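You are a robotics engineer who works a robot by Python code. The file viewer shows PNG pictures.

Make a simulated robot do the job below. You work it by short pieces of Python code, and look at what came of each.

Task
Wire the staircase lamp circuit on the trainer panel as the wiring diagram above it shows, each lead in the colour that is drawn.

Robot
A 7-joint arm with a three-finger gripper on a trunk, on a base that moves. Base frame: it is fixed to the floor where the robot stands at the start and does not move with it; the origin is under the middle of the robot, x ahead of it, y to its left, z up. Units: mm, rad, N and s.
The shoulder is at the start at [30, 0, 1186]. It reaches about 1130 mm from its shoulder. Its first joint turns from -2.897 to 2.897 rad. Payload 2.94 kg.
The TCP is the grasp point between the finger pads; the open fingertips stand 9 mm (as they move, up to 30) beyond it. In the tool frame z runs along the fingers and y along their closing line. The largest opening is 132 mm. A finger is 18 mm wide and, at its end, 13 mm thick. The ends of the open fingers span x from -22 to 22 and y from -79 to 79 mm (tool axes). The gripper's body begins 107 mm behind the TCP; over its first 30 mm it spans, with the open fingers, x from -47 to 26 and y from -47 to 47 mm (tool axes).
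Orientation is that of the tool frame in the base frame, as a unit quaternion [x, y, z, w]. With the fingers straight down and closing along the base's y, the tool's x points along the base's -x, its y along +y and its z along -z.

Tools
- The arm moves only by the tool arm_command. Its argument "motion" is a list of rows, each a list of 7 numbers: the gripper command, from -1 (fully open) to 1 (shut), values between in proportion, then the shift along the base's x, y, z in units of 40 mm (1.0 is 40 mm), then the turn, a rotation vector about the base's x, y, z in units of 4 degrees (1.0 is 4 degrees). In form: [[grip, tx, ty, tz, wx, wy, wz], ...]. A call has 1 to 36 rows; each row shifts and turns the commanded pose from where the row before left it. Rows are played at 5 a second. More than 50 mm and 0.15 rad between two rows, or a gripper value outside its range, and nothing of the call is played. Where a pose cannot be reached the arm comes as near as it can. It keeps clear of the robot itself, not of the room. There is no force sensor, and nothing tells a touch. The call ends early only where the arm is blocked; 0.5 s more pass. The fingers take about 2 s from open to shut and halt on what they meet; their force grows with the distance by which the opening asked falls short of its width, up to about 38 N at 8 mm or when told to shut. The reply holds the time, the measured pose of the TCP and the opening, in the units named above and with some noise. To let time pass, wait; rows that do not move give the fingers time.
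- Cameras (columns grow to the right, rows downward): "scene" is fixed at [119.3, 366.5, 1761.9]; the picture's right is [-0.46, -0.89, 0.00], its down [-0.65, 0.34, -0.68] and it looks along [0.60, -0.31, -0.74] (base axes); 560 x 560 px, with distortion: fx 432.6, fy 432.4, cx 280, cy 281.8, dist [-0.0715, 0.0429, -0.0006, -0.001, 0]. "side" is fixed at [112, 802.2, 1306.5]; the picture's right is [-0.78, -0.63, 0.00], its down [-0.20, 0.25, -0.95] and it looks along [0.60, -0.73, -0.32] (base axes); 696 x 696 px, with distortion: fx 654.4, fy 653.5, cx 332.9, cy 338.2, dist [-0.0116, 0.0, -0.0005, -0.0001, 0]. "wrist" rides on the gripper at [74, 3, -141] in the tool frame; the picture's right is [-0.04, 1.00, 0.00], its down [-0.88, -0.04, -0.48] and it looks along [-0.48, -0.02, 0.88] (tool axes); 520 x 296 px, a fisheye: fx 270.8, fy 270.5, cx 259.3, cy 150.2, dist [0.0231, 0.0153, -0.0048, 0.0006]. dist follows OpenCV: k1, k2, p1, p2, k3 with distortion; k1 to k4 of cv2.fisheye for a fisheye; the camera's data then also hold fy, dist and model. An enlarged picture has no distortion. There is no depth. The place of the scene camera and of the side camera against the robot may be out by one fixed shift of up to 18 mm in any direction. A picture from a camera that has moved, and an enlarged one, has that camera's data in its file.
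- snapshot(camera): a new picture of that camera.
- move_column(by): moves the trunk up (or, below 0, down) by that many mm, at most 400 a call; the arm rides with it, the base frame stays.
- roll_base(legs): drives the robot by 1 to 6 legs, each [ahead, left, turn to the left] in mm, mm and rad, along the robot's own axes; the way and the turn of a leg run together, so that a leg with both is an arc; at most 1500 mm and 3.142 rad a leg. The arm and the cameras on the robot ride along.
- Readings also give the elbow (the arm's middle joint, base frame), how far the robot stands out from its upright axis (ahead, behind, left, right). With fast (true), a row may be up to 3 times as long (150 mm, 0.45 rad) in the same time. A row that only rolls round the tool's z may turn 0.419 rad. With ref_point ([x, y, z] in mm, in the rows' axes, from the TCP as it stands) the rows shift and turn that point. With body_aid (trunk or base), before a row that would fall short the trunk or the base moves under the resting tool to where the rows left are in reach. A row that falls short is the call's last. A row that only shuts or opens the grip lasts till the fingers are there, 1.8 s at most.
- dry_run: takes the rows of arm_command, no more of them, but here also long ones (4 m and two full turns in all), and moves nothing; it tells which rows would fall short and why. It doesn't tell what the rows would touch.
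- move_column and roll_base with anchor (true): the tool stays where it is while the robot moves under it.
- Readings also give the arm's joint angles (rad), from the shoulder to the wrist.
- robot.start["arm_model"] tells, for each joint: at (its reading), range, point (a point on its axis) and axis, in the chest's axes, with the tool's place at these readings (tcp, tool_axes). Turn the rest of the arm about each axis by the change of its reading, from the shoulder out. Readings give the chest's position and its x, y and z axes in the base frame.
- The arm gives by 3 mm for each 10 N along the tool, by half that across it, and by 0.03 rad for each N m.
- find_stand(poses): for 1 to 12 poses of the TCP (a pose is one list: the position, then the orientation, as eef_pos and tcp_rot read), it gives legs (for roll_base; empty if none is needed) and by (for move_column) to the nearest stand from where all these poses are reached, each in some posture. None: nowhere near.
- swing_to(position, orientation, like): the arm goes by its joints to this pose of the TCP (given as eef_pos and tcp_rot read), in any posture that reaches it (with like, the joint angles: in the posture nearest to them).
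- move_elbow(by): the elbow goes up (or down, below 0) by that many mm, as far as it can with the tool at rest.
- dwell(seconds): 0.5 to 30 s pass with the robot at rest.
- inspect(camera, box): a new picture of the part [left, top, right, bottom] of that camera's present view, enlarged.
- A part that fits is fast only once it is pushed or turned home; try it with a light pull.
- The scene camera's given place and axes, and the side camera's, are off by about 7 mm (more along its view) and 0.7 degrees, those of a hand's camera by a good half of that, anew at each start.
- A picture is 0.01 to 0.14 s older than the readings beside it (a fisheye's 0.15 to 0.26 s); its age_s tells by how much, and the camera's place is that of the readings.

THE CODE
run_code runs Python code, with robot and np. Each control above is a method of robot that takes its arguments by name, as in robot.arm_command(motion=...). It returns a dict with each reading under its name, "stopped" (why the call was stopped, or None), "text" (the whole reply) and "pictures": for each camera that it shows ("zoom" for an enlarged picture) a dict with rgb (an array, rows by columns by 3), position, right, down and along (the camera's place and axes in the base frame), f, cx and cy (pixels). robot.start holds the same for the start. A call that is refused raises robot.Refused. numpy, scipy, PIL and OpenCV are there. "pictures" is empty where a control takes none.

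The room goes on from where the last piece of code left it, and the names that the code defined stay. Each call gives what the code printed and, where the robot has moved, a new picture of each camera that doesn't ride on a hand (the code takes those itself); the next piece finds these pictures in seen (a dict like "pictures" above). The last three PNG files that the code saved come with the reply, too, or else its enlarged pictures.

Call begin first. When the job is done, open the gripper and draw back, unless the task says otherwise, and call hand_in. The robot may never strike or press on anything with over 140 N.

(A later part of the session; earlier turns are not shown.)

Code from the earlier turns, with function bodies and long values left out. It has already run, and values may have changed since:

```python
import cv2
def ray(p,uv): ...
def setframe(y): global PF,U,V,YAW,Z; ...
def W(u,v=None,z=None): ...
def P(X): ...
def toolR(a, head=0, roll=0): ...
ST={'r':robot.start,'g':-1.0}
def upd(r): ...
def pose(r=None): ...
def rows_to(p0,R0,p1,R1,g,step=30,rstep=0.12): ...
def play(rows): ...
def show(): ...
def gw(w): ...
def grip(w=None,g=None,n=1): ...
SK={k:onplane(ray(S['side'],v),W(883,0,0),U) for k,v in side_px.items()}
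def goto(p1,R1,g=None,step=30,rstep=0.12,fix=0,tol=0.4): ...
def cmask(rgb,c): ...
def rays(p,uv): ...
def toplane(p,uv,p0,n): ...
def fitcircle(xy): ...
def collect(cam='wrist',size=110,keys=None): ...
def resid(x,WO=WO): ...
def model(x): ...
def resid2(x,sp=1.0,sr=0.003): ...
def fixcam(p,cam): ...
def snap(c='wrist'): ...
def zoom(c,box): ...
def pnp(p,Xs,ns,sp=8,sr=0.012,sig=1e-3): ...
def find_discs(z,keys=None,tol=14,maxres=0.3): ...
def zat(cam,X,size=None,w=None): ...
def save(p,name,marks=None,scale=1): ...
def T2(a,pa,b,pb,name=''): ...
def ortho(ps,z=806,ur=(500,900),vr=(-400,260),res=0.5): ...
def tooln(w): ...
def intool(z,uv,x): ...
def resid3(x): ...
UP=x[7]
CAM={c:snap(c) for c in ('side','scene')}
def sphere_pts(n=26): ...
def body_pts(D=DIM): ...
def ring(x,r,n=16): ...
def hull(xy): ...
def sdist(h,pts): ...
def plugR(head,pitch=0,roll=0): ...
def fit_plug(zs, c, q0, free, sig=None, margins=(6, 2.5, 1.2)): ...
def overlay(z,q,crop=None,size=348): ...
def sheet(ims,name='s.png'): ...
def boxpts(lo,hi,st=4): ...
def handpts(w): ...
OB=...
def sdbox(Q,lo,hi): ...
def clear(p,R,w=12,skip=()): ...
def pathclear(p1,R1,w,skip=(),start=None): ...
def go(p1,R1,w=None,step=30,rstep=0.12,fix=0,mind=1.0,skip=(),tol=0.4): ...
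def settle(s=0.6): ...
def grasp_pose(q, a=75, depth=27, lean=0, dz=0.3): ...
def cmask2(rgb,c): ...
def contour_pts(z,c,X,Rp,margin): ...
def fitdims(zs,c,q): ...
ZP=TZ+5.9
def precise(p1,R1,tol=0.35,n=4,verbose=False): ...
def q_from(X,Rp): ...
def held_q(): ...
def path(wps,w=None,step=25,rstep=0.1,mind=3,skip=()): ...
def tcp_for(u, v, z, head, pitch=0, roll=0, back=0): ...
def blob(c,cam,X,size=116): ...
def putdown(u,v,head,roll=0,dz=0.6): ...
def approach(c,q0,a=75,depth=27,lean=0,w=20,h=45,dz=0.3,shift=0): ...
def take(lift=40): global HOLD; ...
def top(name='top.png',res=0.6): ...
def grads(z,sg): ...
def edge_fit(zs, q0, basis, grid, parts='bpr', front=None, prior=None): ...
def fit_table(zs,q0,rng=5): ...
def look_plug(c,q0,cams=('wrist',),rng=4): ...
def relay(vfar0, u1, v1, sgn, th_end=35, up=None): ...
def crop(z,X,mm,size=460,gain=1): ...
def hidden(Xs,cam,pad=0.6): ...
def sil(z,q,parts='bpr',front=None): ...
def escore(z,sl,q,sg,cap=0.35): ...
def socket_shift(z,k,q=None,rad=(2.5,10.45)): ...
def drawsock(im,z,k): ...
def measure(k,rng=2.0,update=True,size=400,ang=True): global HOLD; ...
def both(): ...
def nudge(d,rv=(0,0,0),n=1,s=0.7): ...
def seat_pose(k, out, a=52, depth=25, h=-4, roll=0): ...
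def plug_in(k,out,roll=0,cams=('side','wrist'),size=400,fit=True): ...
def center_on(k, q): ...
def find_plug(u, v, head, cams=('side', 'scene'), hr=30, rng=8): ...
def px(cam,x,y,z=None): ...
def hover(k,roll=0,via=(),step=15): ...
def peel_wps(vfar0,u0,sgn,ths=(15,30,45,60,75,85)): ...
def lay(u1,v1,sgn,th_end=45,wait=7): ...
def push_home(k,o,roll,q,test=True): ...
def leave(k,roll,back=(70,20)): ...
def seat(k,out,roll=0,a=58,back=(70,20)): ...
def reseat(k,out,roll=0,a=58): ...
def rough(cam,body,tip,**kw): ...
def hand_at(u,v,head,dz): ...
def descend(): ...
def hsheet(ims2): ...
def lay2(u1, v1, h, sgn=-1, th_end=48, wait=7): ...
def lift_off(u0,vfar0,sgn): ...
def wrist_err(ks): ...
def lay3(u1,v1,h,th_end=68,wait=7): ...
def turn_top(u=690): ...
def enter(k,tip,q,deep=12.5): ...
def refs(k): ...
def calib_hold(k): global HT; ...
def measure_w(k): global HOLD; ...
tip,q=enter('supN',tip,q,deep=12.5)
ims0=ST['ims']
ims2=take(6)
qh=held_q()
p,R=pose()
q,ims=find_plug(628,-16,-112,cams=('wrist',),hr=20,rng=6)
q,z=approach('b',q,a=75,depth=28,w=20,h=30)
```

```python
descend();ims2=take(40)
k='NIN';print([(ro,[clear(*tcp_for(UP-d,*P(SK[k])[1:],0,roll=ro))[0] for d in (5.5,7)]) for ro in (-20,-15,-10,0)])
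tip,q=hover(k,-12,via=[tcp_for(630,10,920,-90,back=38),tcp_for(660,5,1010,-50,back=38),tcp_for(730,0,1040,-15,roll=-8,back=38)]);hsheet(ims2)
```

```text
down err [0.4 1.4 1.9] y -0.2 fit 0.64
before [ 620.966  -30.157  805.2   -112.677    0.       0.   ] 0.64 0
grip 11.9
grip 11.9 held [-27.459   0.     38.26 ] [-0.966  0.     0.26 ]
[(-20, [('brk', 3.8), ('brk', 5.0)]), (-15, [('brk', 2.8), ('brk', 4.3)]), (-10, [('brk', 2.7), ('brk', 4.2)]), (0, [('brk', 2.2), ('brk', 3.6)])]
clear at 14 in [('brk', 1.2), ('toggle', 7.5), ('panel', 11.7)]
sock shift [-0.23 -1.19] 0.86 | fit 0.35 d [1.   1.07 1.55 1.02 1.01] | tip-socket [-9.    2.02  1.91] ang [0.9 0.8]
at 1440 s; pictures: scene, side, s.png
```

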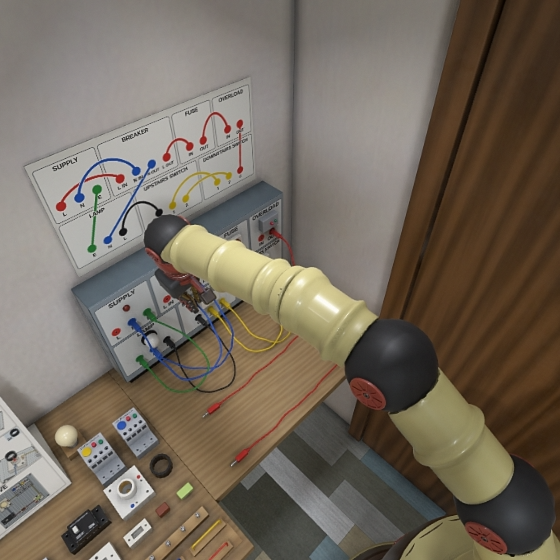

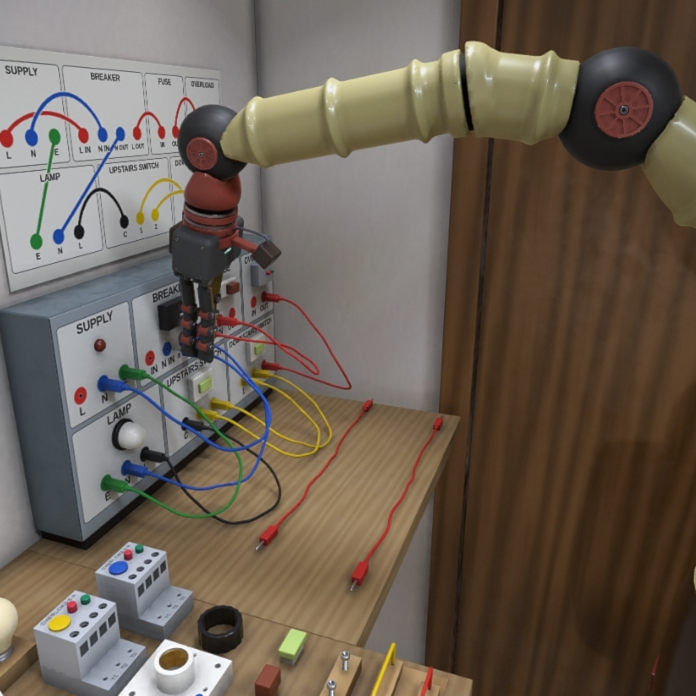

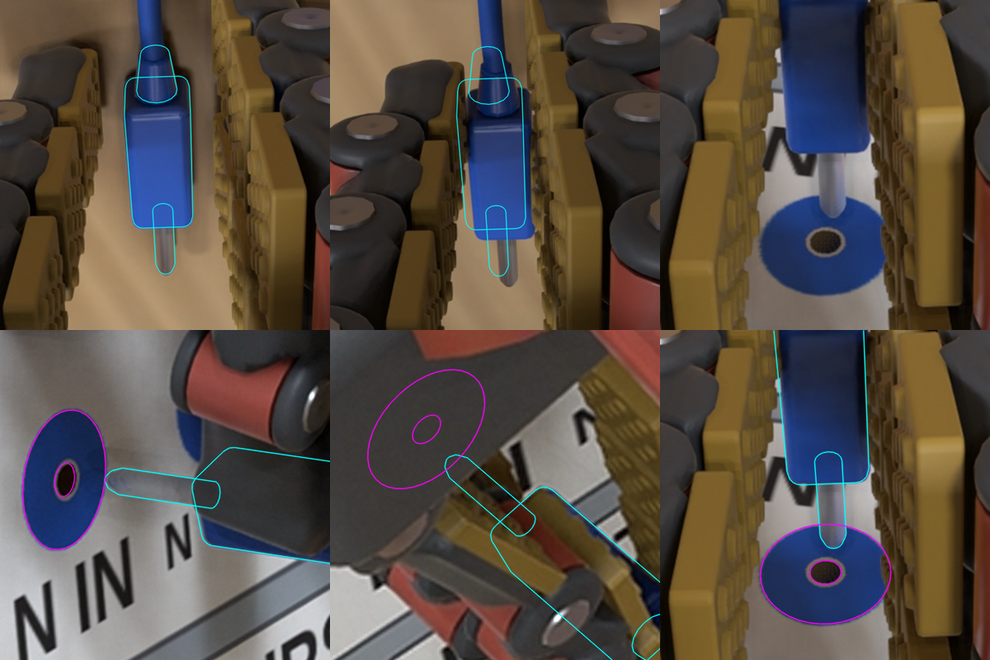

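```python
tip,q=enter('NIN',tip,q,deep=12)
seat('NIN',18-tip[0],roll=-12,a=55);ims0=ST['ims']
go(W(640,-120,1130),toolR(68,-30));go(W(630,-310,1060),toolR(75,-90));go(W(670,-320,950),toolR(75,-90))
q,z=approach('r',[689,-352,ZP,-91,0,0],a=75,depth=28,w=20,h=40)
descend();ims2=take(30)
path([tcp_for(650,-300,ZP+60,-92,back=38)]+peel_wps(60,640,-1),step=20)
lift_off(645,45,-1);path([tcp_for(625,0,ZP+480,-90,pitch=20,roll=38,back=38)],step=7);settle(1)
for k in ('oIN','fOUT'): print(k,[(ro,[clear(*tcp_for(UP-d,*P(SK[k])[1:],0,roll=ro))[0] for d in (5.5,)]) for ro in (-30,-20,-10,0,10,20,30)])
sheet([ims0[0],ims0[2]]+[cv2.resize(i,(340,340)) for i in ims2])
```

```text
sock shift [-0.27 -0.15] 0.84 | fit 0.35 d [0.26 0.68 0.09 0.   0.  ] | tip-socket [-2.07 -0.71 -0.3 ] ang [0.9 0.8]
sock shift [-0.23  0.36] 0.83 | fit 0.4 d [ 0.24 -1.37 -1.05  0.    0.  ] | tip-socket [-2.83 -0.6   0.45] ang [0.9 0.8]
sock shift [-0.8   0.23] 0.83 | fit 0.39 d [-0.22  0.64  0.28  0.    0.  ] | tip-socket [-2.98 -0.09  0.73] ang [0.9 0.8]
clear [('brk', 3.8), ('toggle', 10.5), ('plug_NOUT', 13.9)]
cmd 8.0 read [ 7.042  0.99  -1.3  ]
cmd 15.0 read [14.046 -0.423 -0.3  ]
sock shift [0.7  0.14] 0.8 | fit 0.3 d [ 0.28  0.36 -0.92  0.    0.  ] | tip-socket [11.44 -0.42 -0.24] ang [0.7 1. ]
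seat clear [('brk', 6.2), ('panel', 7.0), ('plug_NOUT', 8.6)]
NIN proud by 7.56 ang [ -0.6   2.9 -13.5] fit 0.38
y 1.0 grip 11.9 push (commanded, read) [(7.1, 3.3), (9.6, 5.9), (12.1, 6.7), (4.9, 6.4), (12.6, 6.7), (7.1, 6.6)]
NIN proud by 0.81 ang [ -0.1   0.8 -13.7] fit 0.56
seen [ 689.873 -349.285  805.2    -89.642    0.       0.   ] 0.64 0
seen [ 689.167 -349.081  805.2    -89.772    0.       0.   ] 0.6 0
down err [ 0.8 -0.8  0.6] y -1.8 fit 0.56
before [ 689.045 -349.268  805.2    -89.671    0.       0.   ] 0.58 0
grip 12.0
grip 12.0 held [-25.741   0.     35.896] [-0.965  0.     0.262]
oIN [(-30, [('ovbtn', 7.3)]), (-20, [('ovbtn', 4.5)]), (-10, [('ovl', 2.8)]), (0, [('ovl', -1.0)]), (10, [('ovl', -1.5)]), (20, [('ovl', -1.9)]), (30, [('wallR', -6.7)])]
fOUT [(-30, [('plug_fIN', 0.6)]), (-20, [('fuse', 0.1)]), (-10, [('fuse', -0.6)]), (0, [('fuse', -1.4)]), (10, [('fuse', -2.2)]), (20, [('fuse', -2.5)]), (30, [('fuse', -0.9)])]
at 1505 s; pictures: scene, side, s.png
```

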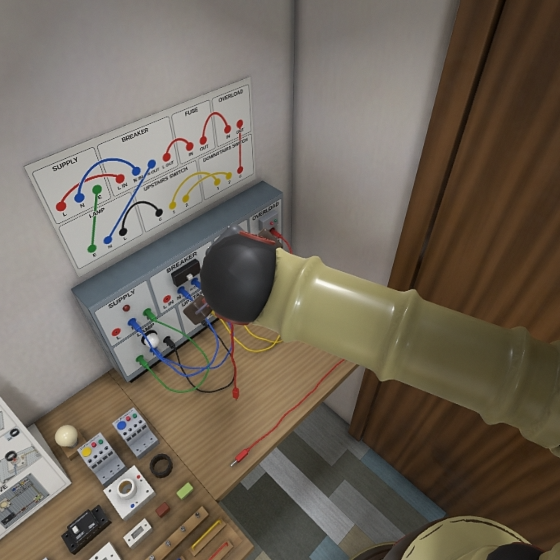

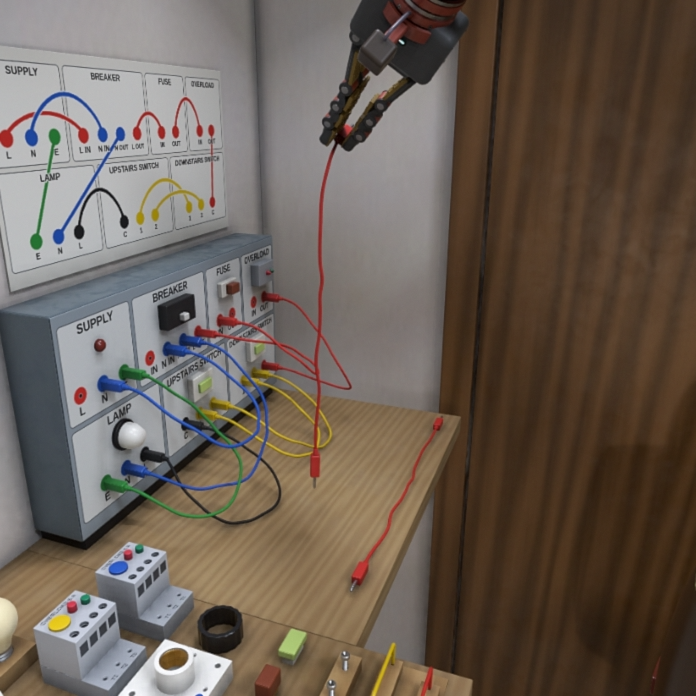

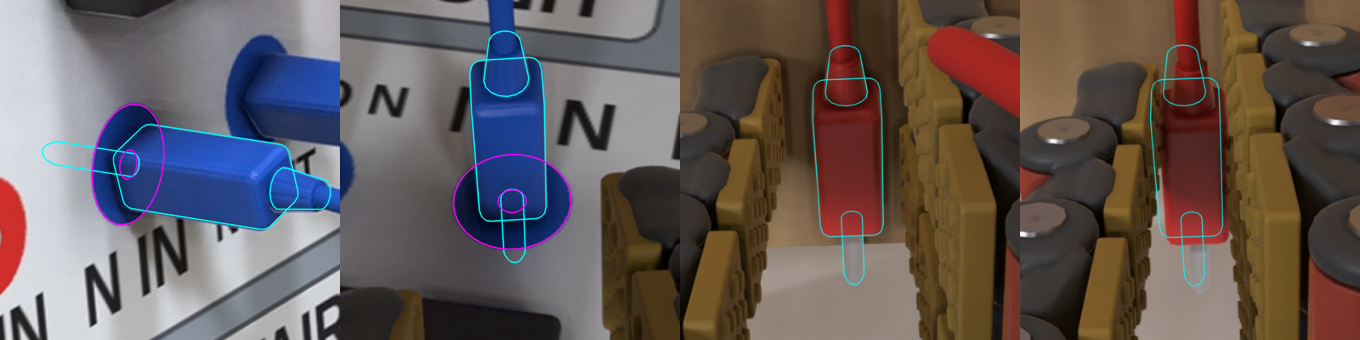

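```python
k='fOUT'
for ro in (-24,-20,34,38,42,46): print(ro,[clear(*tcp_for(UP-d,*P(SK[k])[1:],0,roll=ro))[:2] for d in (6,8)],clear(*seat_pose(k,0,55,roll=ro),w=20)[:2])
# vertical edges seen by both fixed cameras
def vline(a,b):
    o1,d1=ray(CAM['scene'],a);o2,d2=ray(CAM['side'],b);t=np.linalg.solve(np.c_[d1[:2],-d2[:2]],(o2-o1)[:2]);return P(o1+t[0]*d1)[:2]
print('corner',vline((293,130),(258,120)),'frame edge',vline((420,158),(453,200)))
w=zoom('wrist',[112,0,408,296]);save(zoom('scene',[330,60,560,460]),'a.png')
```

```text
-24 [[('fuse', 0.6), ('plug_fIN', 3.0)], [('fuse', 2.6), ('plug_fIN', 3.2)]] [('plug_fIN', 0.0), ('panel', 7.0)]
-20 [[('fuse', 0.6), ('plug_fIN', 4.9)], [('fuse', 1.9), ('plug_fIN', 5.0)]] [('plug_fIN', 0.0), ('panel', 7.0)]
34 [[('fuse', 0.8), ('fuseb', 7.1)], [('fuse', 0.8), ('fuseb', 9.0)]] [('fuse', 0.1), ('plug_fIN', 4.2)]
38 [[('fuse', 3.2), ('fuseb', 7.0)], [('fuse', 3.2), ('fuseb', 9.0)]] [('fuse', 0.1), ('plug_fIN', 4.3)]
42 [[('fuse', 5.0), ('fuseb', 7.0)], [('fuse', 5.0), ('fuseb', 9.0)]] [('fuse', 1.3), ('plug_fIN', 4.7)]
46 [[('fuse', 6.9), ('fuseb', 7.0)], [('fuse', 6.9), ('wallR', 8.1)]] [('fuse', 3.0), ('plug_fIN', 5.6)]
corner [ 962.517 -467.901] frame edge [ 565.891 -410.958]
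at 1507 s; pictures: a.png
```

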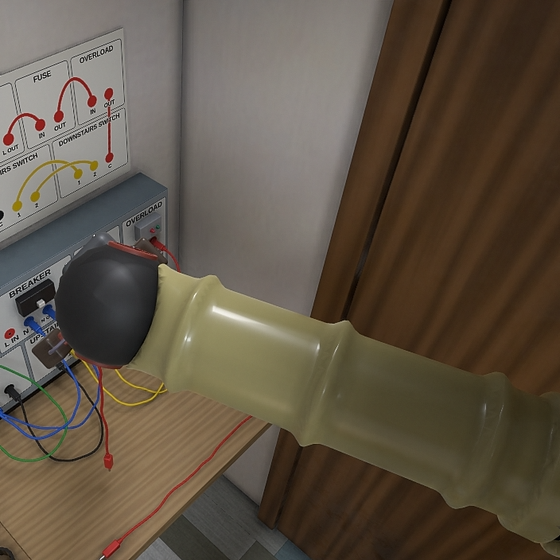

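```python
def edge_dir(cam,box,col=None):
    z=zoom(cam,box);g=cv2.GaussianBlur(z['rgb'].astype(np.float32),(0,0),1.5);out=[]
    f=g[...,2] if col=='b' else g.mean(2)
    for y in range(20,f.shape[0]-20,25):
        d=np.abs(np.gradient(f[y]));x=np.argmax(d[15:-15])+15;r=P(rays(z,[(x,y)]))[0];out.append(np.arctan2(r[1],r[0]))
    return np.median(out),np.std(out),z
a1,s1,z1=edge_dir('scene',[400,100,460,160],'b');a2,s2_,z2=edge_dir('side',[425,220,475,270],'b')
o1=P(CAM['scene']['position'])[:2];o2=P(CAM['side']['position'])[:2]
d1=np.array([np.cos(a1),np.sin(a1)]);d2=np.array([np.cos(a2),np.sin(a2)]);t=np.linalg.solve(np.c_[d1,-d2],o2-o1);print(o1+t[0]*d1,s1,s2_)
sheet([cv2.resize(z1['rgb'],(300,300)),cv2.resize(z2['rgb'],(300,300))])
p1,R1=tcp_for(UP-6,*P(SK['fOUT'])[1:],0,roll=45);Q=P(p1+handpts(12)@R1.T);print(Q[np.argmin(Q[:,1])])
p1,R1=seat_pose('fOUT',0,48,roll=45);Q=P(p1+handpts(20)@R1.T);print(Q[np.argmin(Q[:,1])],clear(p1,R1,20))
```

```text
[ 574.235 -429.815] 8.783372042508985e-05 5.752404430272621e-05
[ 776.904 -438.43  1194.677]
[ 660.666 -390.881 1155.967] [('fuse', 2.6), ('plug_fIN', 3.4), ('panel', 8.7)]
at 1507 s; pictures: s.png
```

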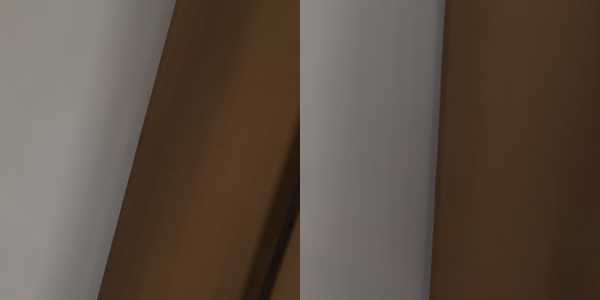

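```python
OB['wallR']=((-500,-900,0),(1200,-462,2500));OB['frame']=((-500,-900,0),(582,-424,2500))
for ro in (46,36,25,0): print(ro,[(a,clear(*seat_pose('fOUT',0,a,roll=ro),w=20)[:2]) for a in (50,42)])
lay2(632,-150,88,sgn=-1,th_end=70)
tip,q=hover('oIN',-20,via=[tcp_for(690,-270,1100,-45,pitch=8,back=38),tcp_for(750,-268,1040,-10,roll=-15,back=38)]);both()
```

```text
46 [(50, [('fuse', 3.1), ('plug_fIN', 4.1)]), (42, [('plug_fIN', 2.1), ('fuse', 4.9)])]
36 [(50, [('fuse', 1.3), ('plug_fIN', 3.2)]), (42, [('plug_fIN', 2.3), ('fuse', 4.2)])]
25 [(50, [('fuse', 2.9), ('plug_fIN', 5.7)]), (42, [('plug_fIN', 5.7), ('fuse', 5.8)])]
0 [(50, [('plug_fIN', 5.1), ('panel', 8.1)]), (42, [('plug_fIN', 4.3), ('panel', 10.3)])]
clear at 14 in [('ovbtn', 3.0), ('ovl', 8.0), ('panel', 9.4)]
sock shift [-0.89 -1.49] 0.86 | fit 0.33 d [ 1.74  0.2  -0.38 -0.98  1.22] | tip-socket [-8.74 -1.46  0.27] ang [-1.   1.1]
at 1533 s; pictures: scene, side, s.png
```

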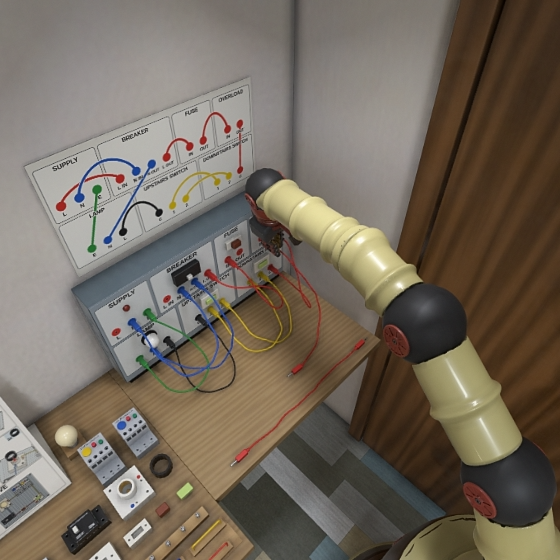

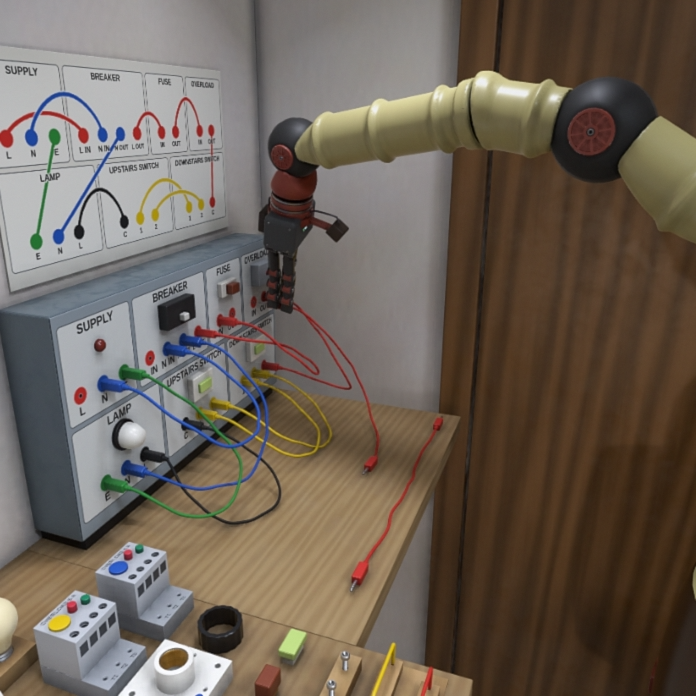

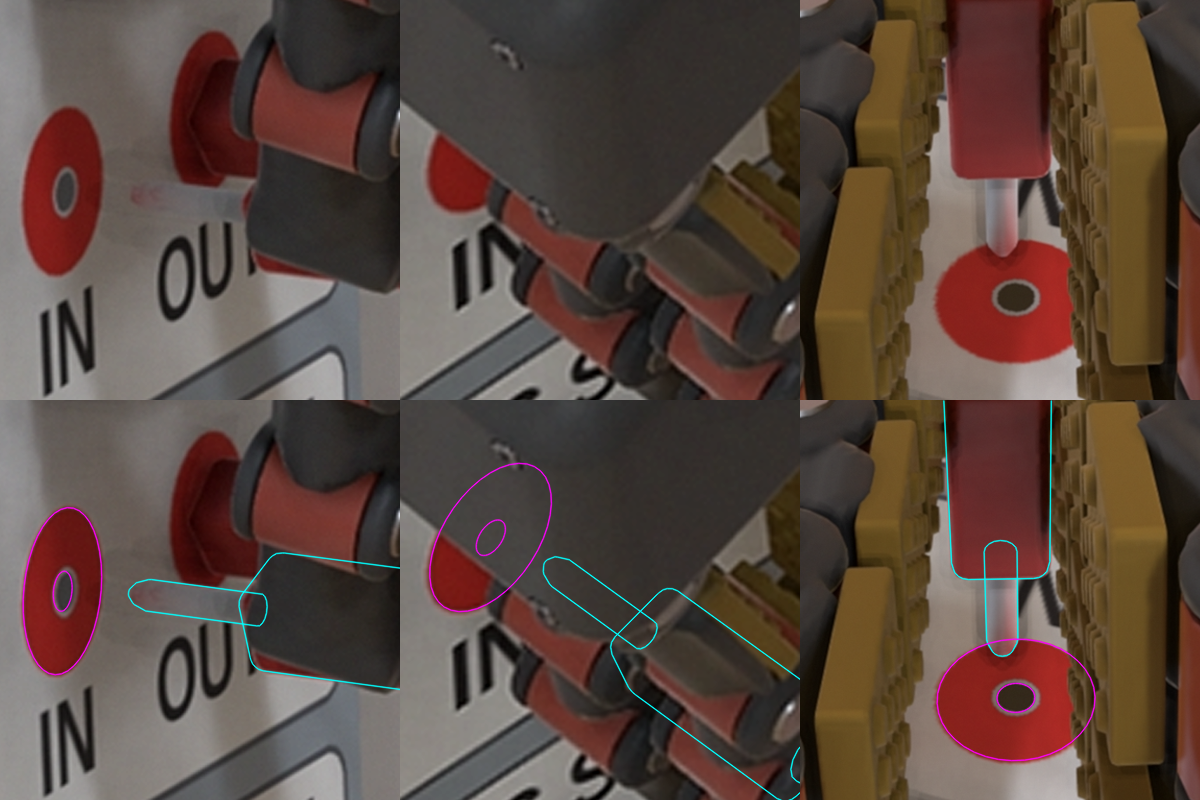

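```python
tip,q=enter('oIN',tip,q,deep=12.3)
seat('oIN',18-tip[0],roll=-20,a=54);ims0=ST['ims']
go(W(680,-190,1130),toolR(68,20))
q,ims=rough('side',(372,462),(365,474),cams=('side',),rng=14)
print(clear(*grasp_pose(q),21,skip=('table',)))
go(W(625,-140,1080),toolR(75,q[3]));go(W(625,-140,930),toolR(75,q[3]))
q,z=approach('r',q,a=75,depth=28,w=21,h=40)
sheet([ims0[0],ims0[2],cv2.resize(ims[0],(340,340)),overlay(zat('wrist',W(q[:3])-25*plugR(q[3])[:,0],110),q,None,340)])
```

```text
sock shift [-1.45 -0.48] 0.84 | fit 0.35 d [0.2 0.6 0.2 0.  0. ] | tip-socket [-2.74  0.84  0.27] ang [-1.   1.1]
sock shift [-0.7  -1.29] 0.84 | fit 0.34 d [-1.07  0.52  0.99  0.    0.  ] | tip-socket [-2.66  0.05 -0.44] ang [-1.   1.1]
clear [('ovbtn', 4.4), ('ovl', 7.3), ('panel', 12.0)]
cmd 7.7 read [6.511 0.321 0.6  ]
cmd 15.0 read [13.06   0.104  0.7  ]
sock shift [-1.81  0.03] 0.84 | fit 0.27 d [ 1.46 -0.61 -0.34  0.    0.  ] | tip-socket [11.8  -0.53 -0.19] ang [-1.1  1. ]
seat clear [('panel', 7.2), ('plug_oOUT', 7.6), ('ovl', 11.1)]
oIN proud by 7.58 ang [ -0.7   1.4 -19.5] fit 0.5
y -2.4 grip 12.1 push (commanded, read) [(7.1, 5.0), (9.6, 7.7), (12.1, 7.8), (4.9, 7.5), (12.6, 7.6), (7.1, 7.5)]
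oIN proud by 0.62 ang [  0.5  -0.1 -16.9] fit 0.68
found [ 617.6 -118.8  805.2   86.9    0.     0. ] 0.72
[('frame', 132.2), ('wallR', 168.2), ('plug_fIN', 177.1)]
seen [ 617.586 -119.965  805.2     85.652    0.       0.   ] 0.64 0
seen [ 617.074 -119.015  805.2     86.57     0.       0.   ] 0.64 0
at 1574 s; pictures: scene, side, s.png
```

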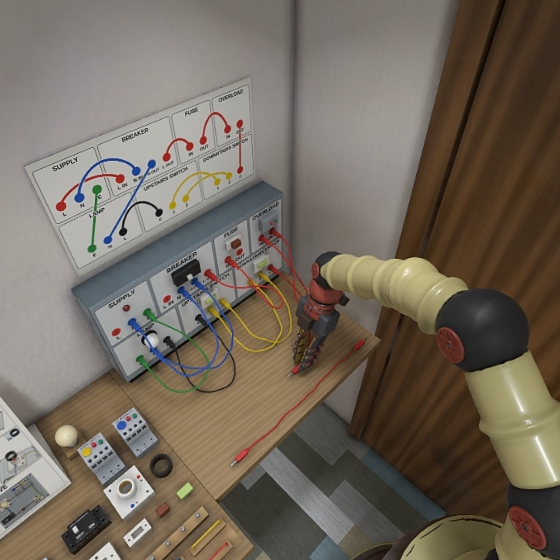

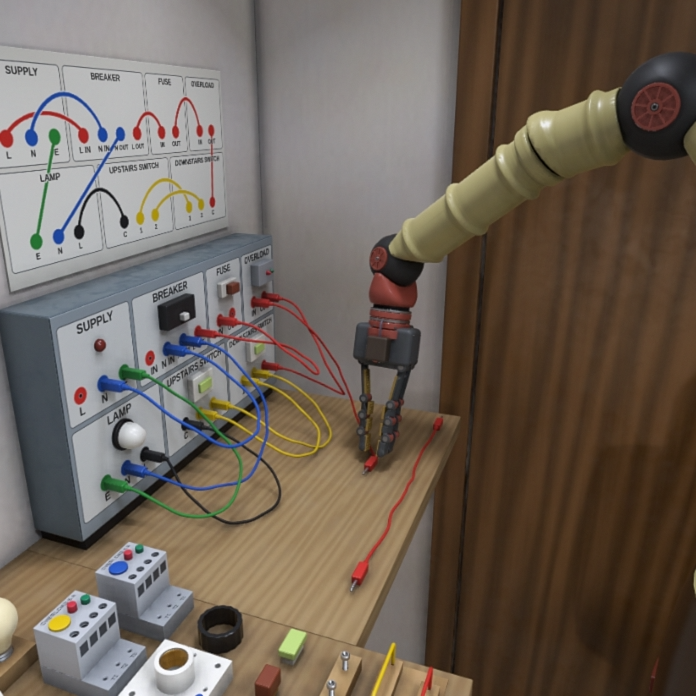

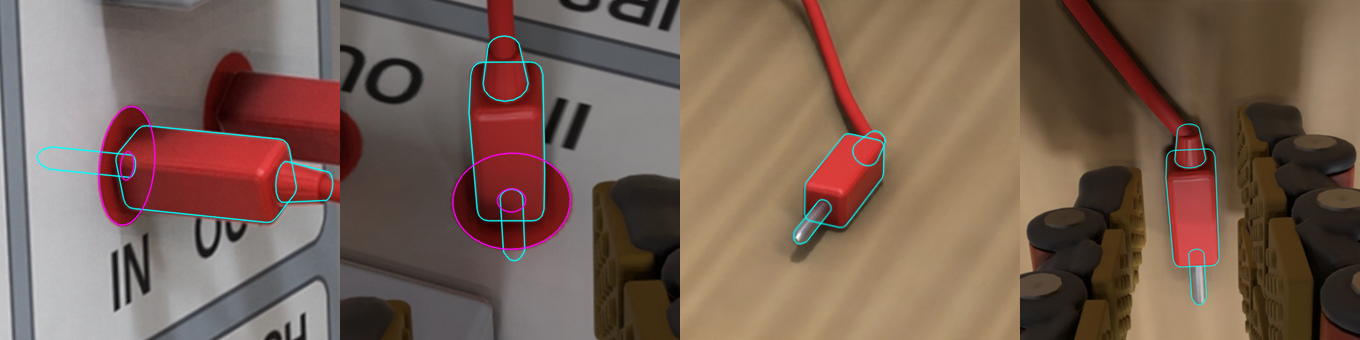

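```python
descend();ims2=take(40)
k='fOUT';print([(ro,[clear(*tcp_for(UP-d,*P(SK[k])[1:],0,roll=ro))[:2] for d in (5.5,)]) for ro in (42,46)])
tip,q=hover(k,46,via=[tcp_for(620,-170,920,65,back=38),tcp_for(660,-190,1020,30,back=38),tcp_for(730,-195,1045,5,roll=30,back=38)]);hsheet(ims2);show()
```

```text
down err [-0.7  0.9  1.6] y -0.3 fit 0.64
before [ 616.65  -119.022  805.2     86.429    0.       0.   ] 0.63 0
grip 11.8
grip 11.8 held [-26.511   0.     37.13 ] [-0.966  0.     0.259]
[(42, [[('fuse', 5.1), ('fuseb', 7.4)]]), (46, [[('fuse', 6.9), ('fuseb', 7.4)]])]
clear at 14 in [('fuseb', 5.9), ('fuse', 6.9), ('panel', 10.5)]
sock shift [ 1.14 -0.48] 0.91 | fit 0.62 d [ 0.79 -0.54 -0.66 -0.41 -0.06] | tip-socket [-10.28   0.02   0.62] ang [-0.4 -0.2]
t 1590.5 tcp(uvz) [ 815.65  -208.801 1025.7  ] zaxis [ 0.257  0.693 -0.673] grip 11.8 q [0.183, 0.93, 0.096, 0.637, 0.826, 1.606, -0.41] elbow [413.0, -72.0, 1207.8] trunk [-59.0, 481.0]
at 1590 s; pictures: scene, side, s.png
```

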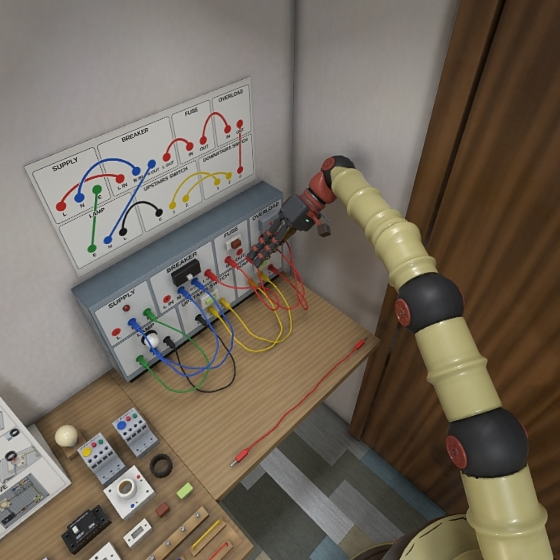

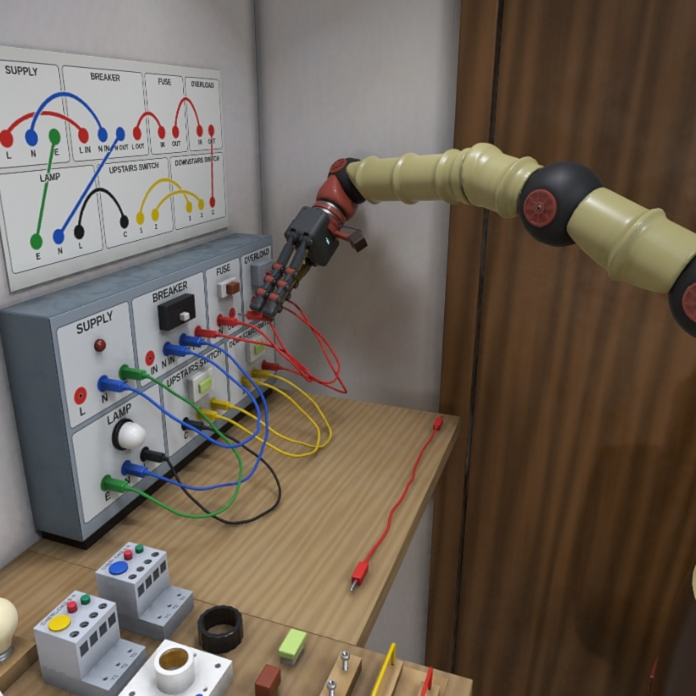

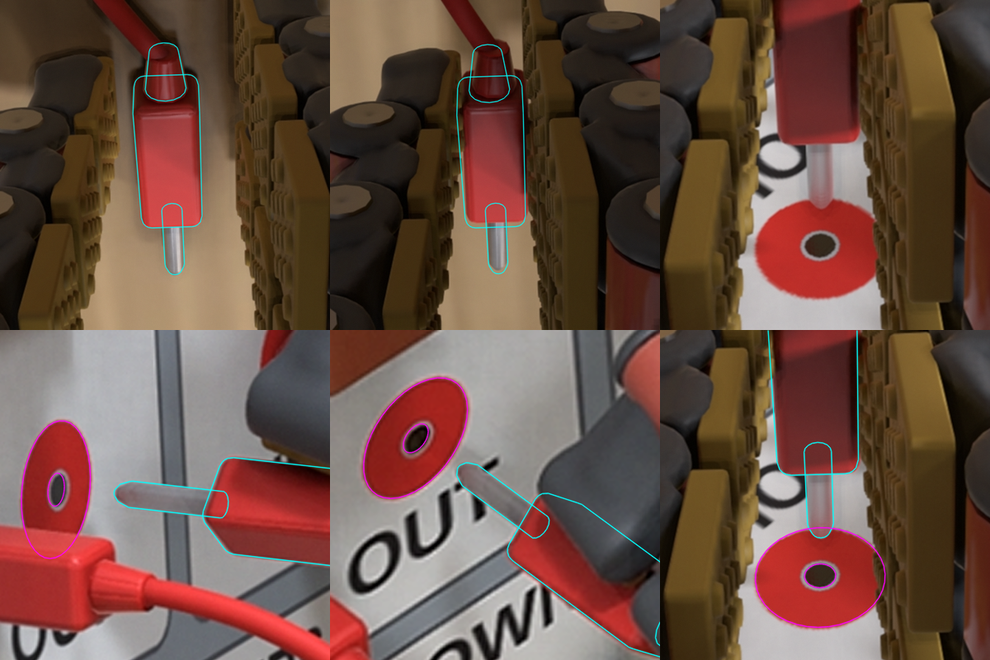

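```python
tip,q=enter('fOUT',tip,q,deep=13)
seat('fOUT',18-tip[0],roll=46,a=50,back=(38,12));ims0=ST['ims']
p,R=pose();go(W(720,-215,1100),toolR(60,0,15));go(W(600,-240,1080),toolR(72,-60));show()
```

```text
sock shift [-0.27  1.28] 0.88 | fit 0.66 d [-0.54  0.26 -0.05  0.    0.  ] | tip-socket [-2.37  0.08  0.57] ang [-0.4 -0.2]
clear [('fuse', 6.2), ('fuseb', 7.2), ('panel', 11.7)]
cmd 7.4 read [ 7.208  0.202 -1.8  ]
cmd 15.4 read [15.185 -0.474 -1.3  ]
sock shift [-1.12  0.55] 0.93 | fit 0.56 d [ 0.05 -0.3   0.53  0.    0.  ] | tip-socket [12.67  0.07  0.08] ang [ 0.3 -0. ]
seat clear [('fuse', 3.1), ('plug_fIN', 4.1), ('panel', 8.1)]
fOUT proud by 5.09 ang [ 0.7  1.3 48.6] fit 0.64
y 0.6 grip 12.0 push (commanded, read) [(4.8, -0.0), (7.3, 3.8), (9.8, 4.4), (2.6, 3.9), (10.3, 4.6), (4.8, 4.5)]
fOUT proud by 0.83 ang [ 0.4 -1.  45.2] fit 0.68
t 1623.6 tcp(uvz) [ 598.126 -238.073 1081.5  ] zaxis [ 0.147 -0.272 -0.951] grip 20.8 q [-0.023, 0.059, 0.339, 1.438, -0.246, 1.089, 0.843] elbow [168.4, 0.0, 1409.8] trunk [-59.0, 481.0]
at 1624 s; pictures: scene, side, s.png
```

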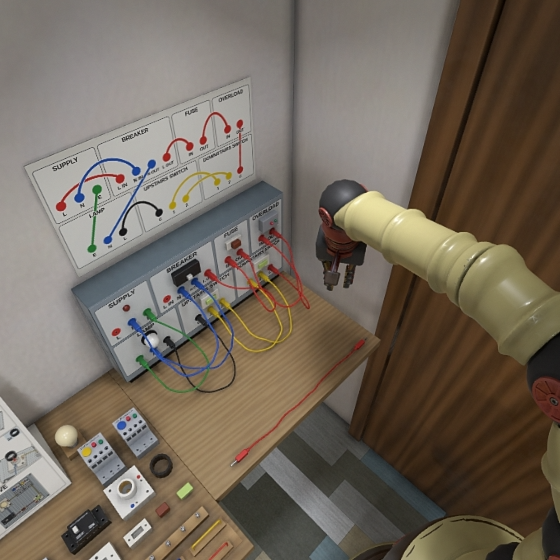

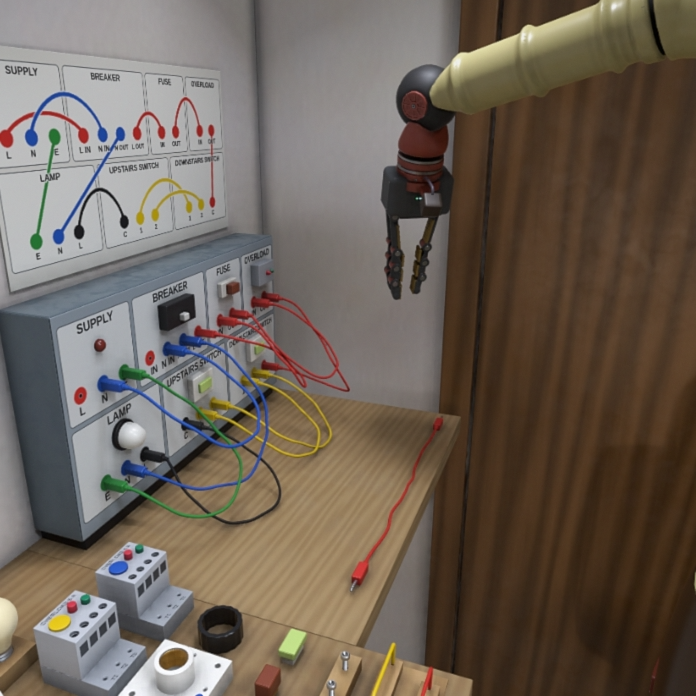

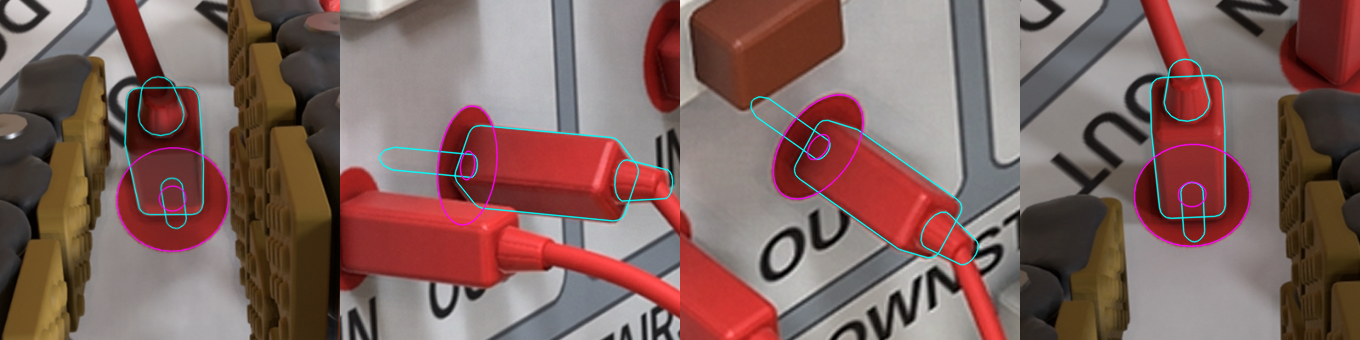

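```python
go(W(552,-285,950),toolR(75,-90))
q,z=approach('r',[550,-323,ZP,-90,0,0],a=75,depth=27.5,w=20,h=40)
descend();ims2=take(35)
path(peel_wps(92,562,-1),step=20)
lift_off(575,80,-1)
k='LIN';print([(ro,[clear(*tcp_for(UP-d,*P(SK[k])[1:],0,roll=ro))[:2] for d in (5.5,)]) for ro in (-10,-5,0,5)])
lay2(640,125,88,sgn=-1,th_end=72)
tip,q=hover('LIN',0,via=[tcp_for(690,20,1110,-45,pitch=8,back=38),tcp_for(750,34,1045,-10,back=38)]);hsheet(ims2)
```

```text
seen [ 551.089 -321.935  805.2    -90.113    0.       0.   ] 0.7 0
seen [ 549.645 -321.616  805.2    -90.169    0.       0.   ] 0.67 0
down err [-1.  -0.6  0.4] y 1.7 fit 0.64
before [ 549.948 -321.609  805.2    -90.298    0.       0.   ] 0.66 0
grip 12.0
grip 12.0 held [-26.139   0.     37.669] [-0.966  0.     0.259]
[(-10, [[('panel', 11.7), ('brk', 12.9)]]), (-5, [[('panel', 11.7), ('brk', 13.3)]]), (0, [[('panel', 11.7), ('plug_NIN', 13.4)]]), (5, [[('panel', 11.7), ('plug_NIN', 13.3)]])]
clear at 14 in [('panel', 10.2), ('brk', 12.4), ('plug_NIN', 13.4)]
sock shift [2.03 0.46] 0.86 | fit 0.35 d [-0.07 -0.08  1.68 -0.71  0.52] | tip-socket [-7.37 -0.64  2.01] ang [-0.6  0.6]
at 1672 s; pictures: scene, side, s.png
```

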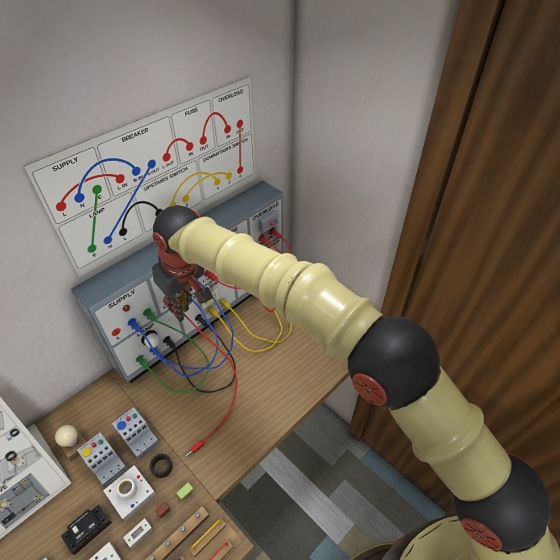

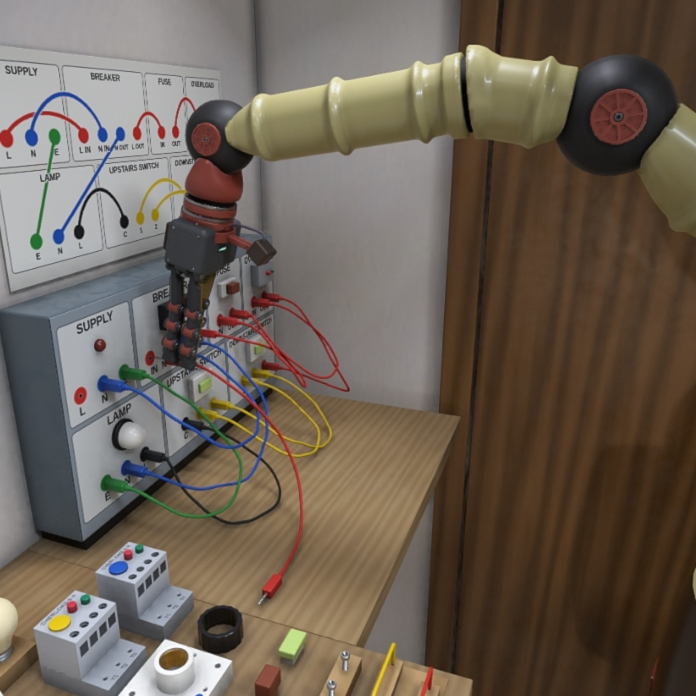

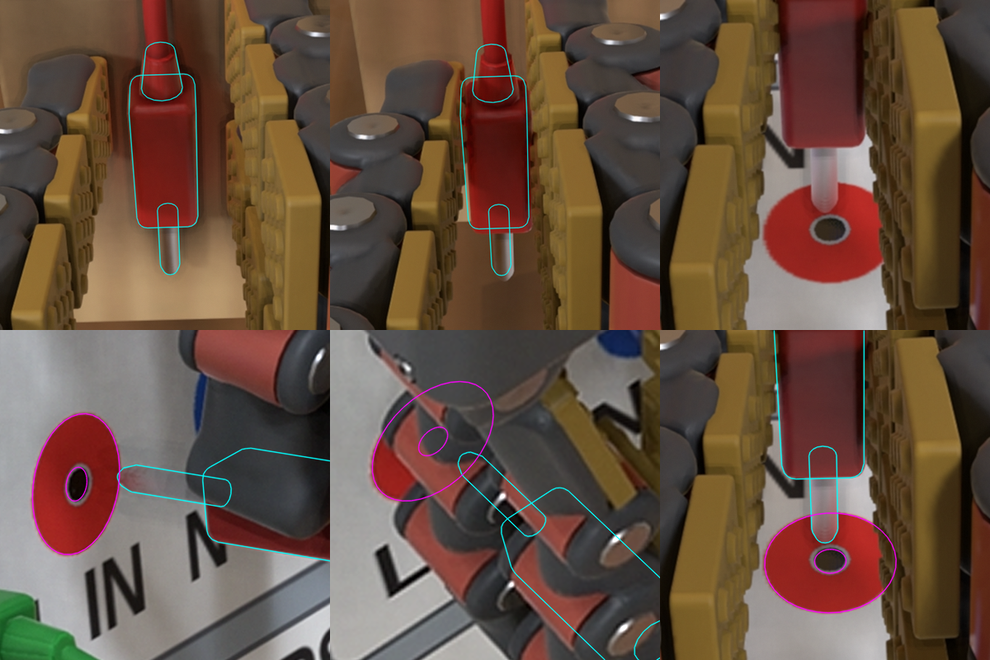

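```python
tip,q=enter('LIN',tip,q,deep=12.5)
seat('LIN',18-tip[0],roll=0);ims0=ST['ims']
go(W(680,90,1130),toolR(68,20))
q,ims=rough('side',(273,584),(260,602),cams=('side',),rng=14)
print(clear(*grasp_pose(q),21,skip=('table',)))
go(W(620,150,1080),toolR(75,q[3]));go(W(625,150,930),toolR(75,q[3]))
q,z=approach('r',q,a=75,depth=27,w=21,h=40)
sheet([ims0[0],ims0[2],cv2.resize(ims[0],(340,340)),overlay(zat('wrist',W(q[:3])-25*plugR(q[3])[:,0],110),q,None,340)])
```

```text
sock shift [-0.7  -1.17] 0.84 | fit 0.37 d [ 0.54 -0.01  1.35  0.    0.  ] | tip-socket [-3.2   1.13  0.06] ang [-0.6  0.6]
sock shift [-0.73  0.22] 0.89 | fit 0.32 d [ 3.03  0.51 -1.72  0.    0.  ] | tip-socket [ 2.82 -0.48  0.04] ang [-0.6  0.6]
clear [('plug_NIN', 12.6), ('panel', 15.3), ('brk', 16.9)]
cmd 2.2 read [-0.544  0.595  1.3  ]
sock shift [ 0.72 -0.96] 0.92 | fit 0.36 d [-0.13  0.08 -0.37  0.    0.  ] | tip-socket [2.14 0.19 0.97] ang [-0.6  0.6]
Traceback (most recent call last):
  File "code108", line 2, in <module>
    tip,q=enter('LIN',tip,q,deep=12.5)
          ~~~~~^^^^^^^^^^^^^^^^^^^^^^^
  File "code77", line 13, in enter
    if t0+adv[0]<2.3: measure(k,update=False,ang=False,rng=1.5);both();raise Exception('pin did not enter')
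                                                                       ^^^^^^^^^^^^^^^^^^^^^^^^^^^^^^^^^^^^
Exception: pin did not enter
at 1677 s; pictures: scene, side, s.png
```

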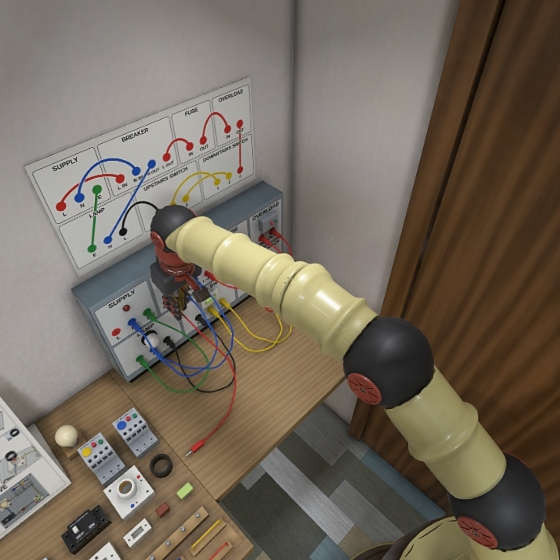

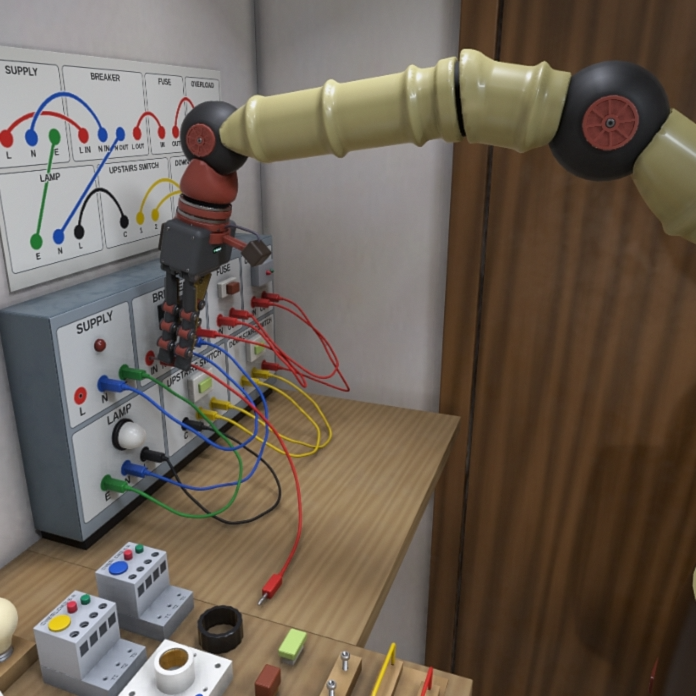

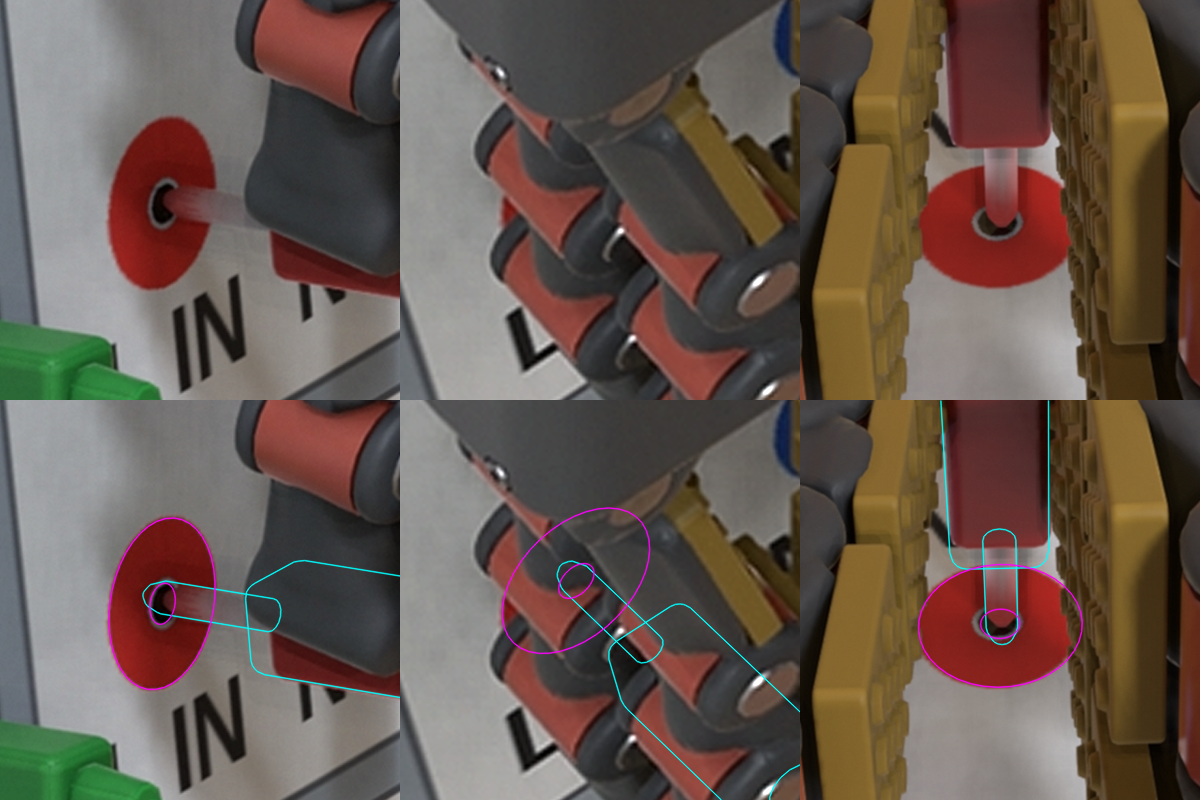

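```python
qh=held_q();Xt=SK['LIN']-2*U
zs=[zat('side',Xt,58),zat('wrist',Xt,60)]
sh,s=socket_shift(zs[1],'LIN',qh);zs[1]['position']=zs[1]['position']-sh[0]*V-sh[1]*Z
q0=qh.copy();q0[:3]=P(SK['LIN'])+[-18.7,0,0.3]
q,e=edge_fit(zs,q0,[[0,0,1,0,0,0],[1,0,0,0,0,0],[0,1,0,0,0,0]],[np.arange(-1.5,1.6,0.4),np.arange(-1.5,1.6,0.4),np.arange(-1,1.1,0.5)],parts='pb',front=[-28,-4],prior=[0.05,0.05,0])
tip=P(W(q[:3])+18*plugR(*q[3:])[:,0]-SK['LIN']);print(tip,e)
cs=[crop(z,Xt,30,400,1.6) for z in zs]
sheet([cs[0]['rgb']]+[drawsock(overlay(c,q,None,400),c,'LIN') for c in cs])
```

```text
[-0.946  0.295  0.83 ] 0.6690125847755384
at 1677 s; pictures: s.png
```

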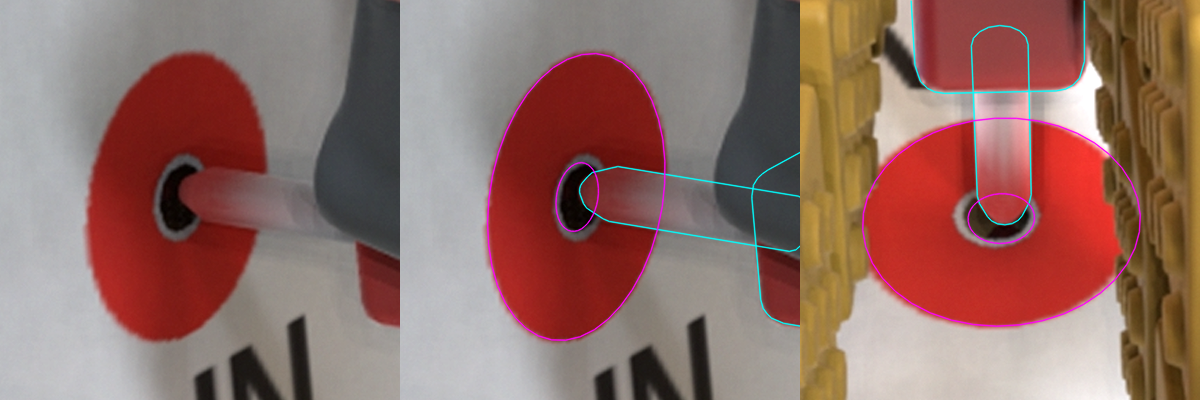

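```python
p,R=pose();HOLD=((W(q[:3])-p)@R,R.T@plugR(*q[3:]))
p0=p;t0=tip[0];nudge([0.5,-0.5,-0.8],n=2,s=0.5);nudge([5.5,0,0],n=5);adv=P(pose()[0]-p0);print(adv)
assert t0+adv[0]>2.3
nudge([7.5,0,0],n=6);adv=P(pose()[0]-p0);print(adv);assert t0+adv[0]>9
seat('LIN',18-(t0+adv[0]-0.3),roll=0);ims0=ST['ims']
go(W(680,90,1130),toolR(68,20))
q,ims=rough('side',(273,584),(260,602),cams=('side',),rng=14)
print(clear(*grasp_pose(q),21,skip=('table',)))
go(W(620,150,1080),toolR(75,q[3]));go(W(625,150,930),toolR(75,q[3]))
q,z=approach('r',q,a=75,depth=27,w=21,h=40)
sheet([ims0[0],ims0[2],cv2.resize(ims[0],(340,340)),overlay(zat('wrist',W(q[:3])-25*plugR(q[3])[:,0],110),q,None,340)])
```

```text
[ 5.882 -0.002 -1.4  ]
[11.9   -0.888 -2.3  ]
seat clear [('plug_NIN', 5.8), ('panel', 6.3), ('brk', 16.3)]
LIN proud by 6.41 ang [-0.3  0.7 -0.6] fit 0.41
y 2.1 grip 12.1 push (commanded, read) [(6.8, 1.4), (9.3, 5.6), (11.8, 6.9), (4.6, 6.5), (12.3, 6.8), (6.8, 6.7)]
LIN proud by 0.56 ang [-1.2  0.1 -1. ] fit 0.69
found [636.4 186.9 805.2  89.7   0.    0. ] 0.74
[('ring', 49.0), ('contactors', 59.8), ('plug_supN', 154.9)]
seen [634.95  186.786 805.2    89.739   0.      0.   ] 0.65 0
seen [635.063 186.906 805.2    89.628   0.      0.   ] 0.64 0
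at 1716 s; pictures: scene, side, s.png
```

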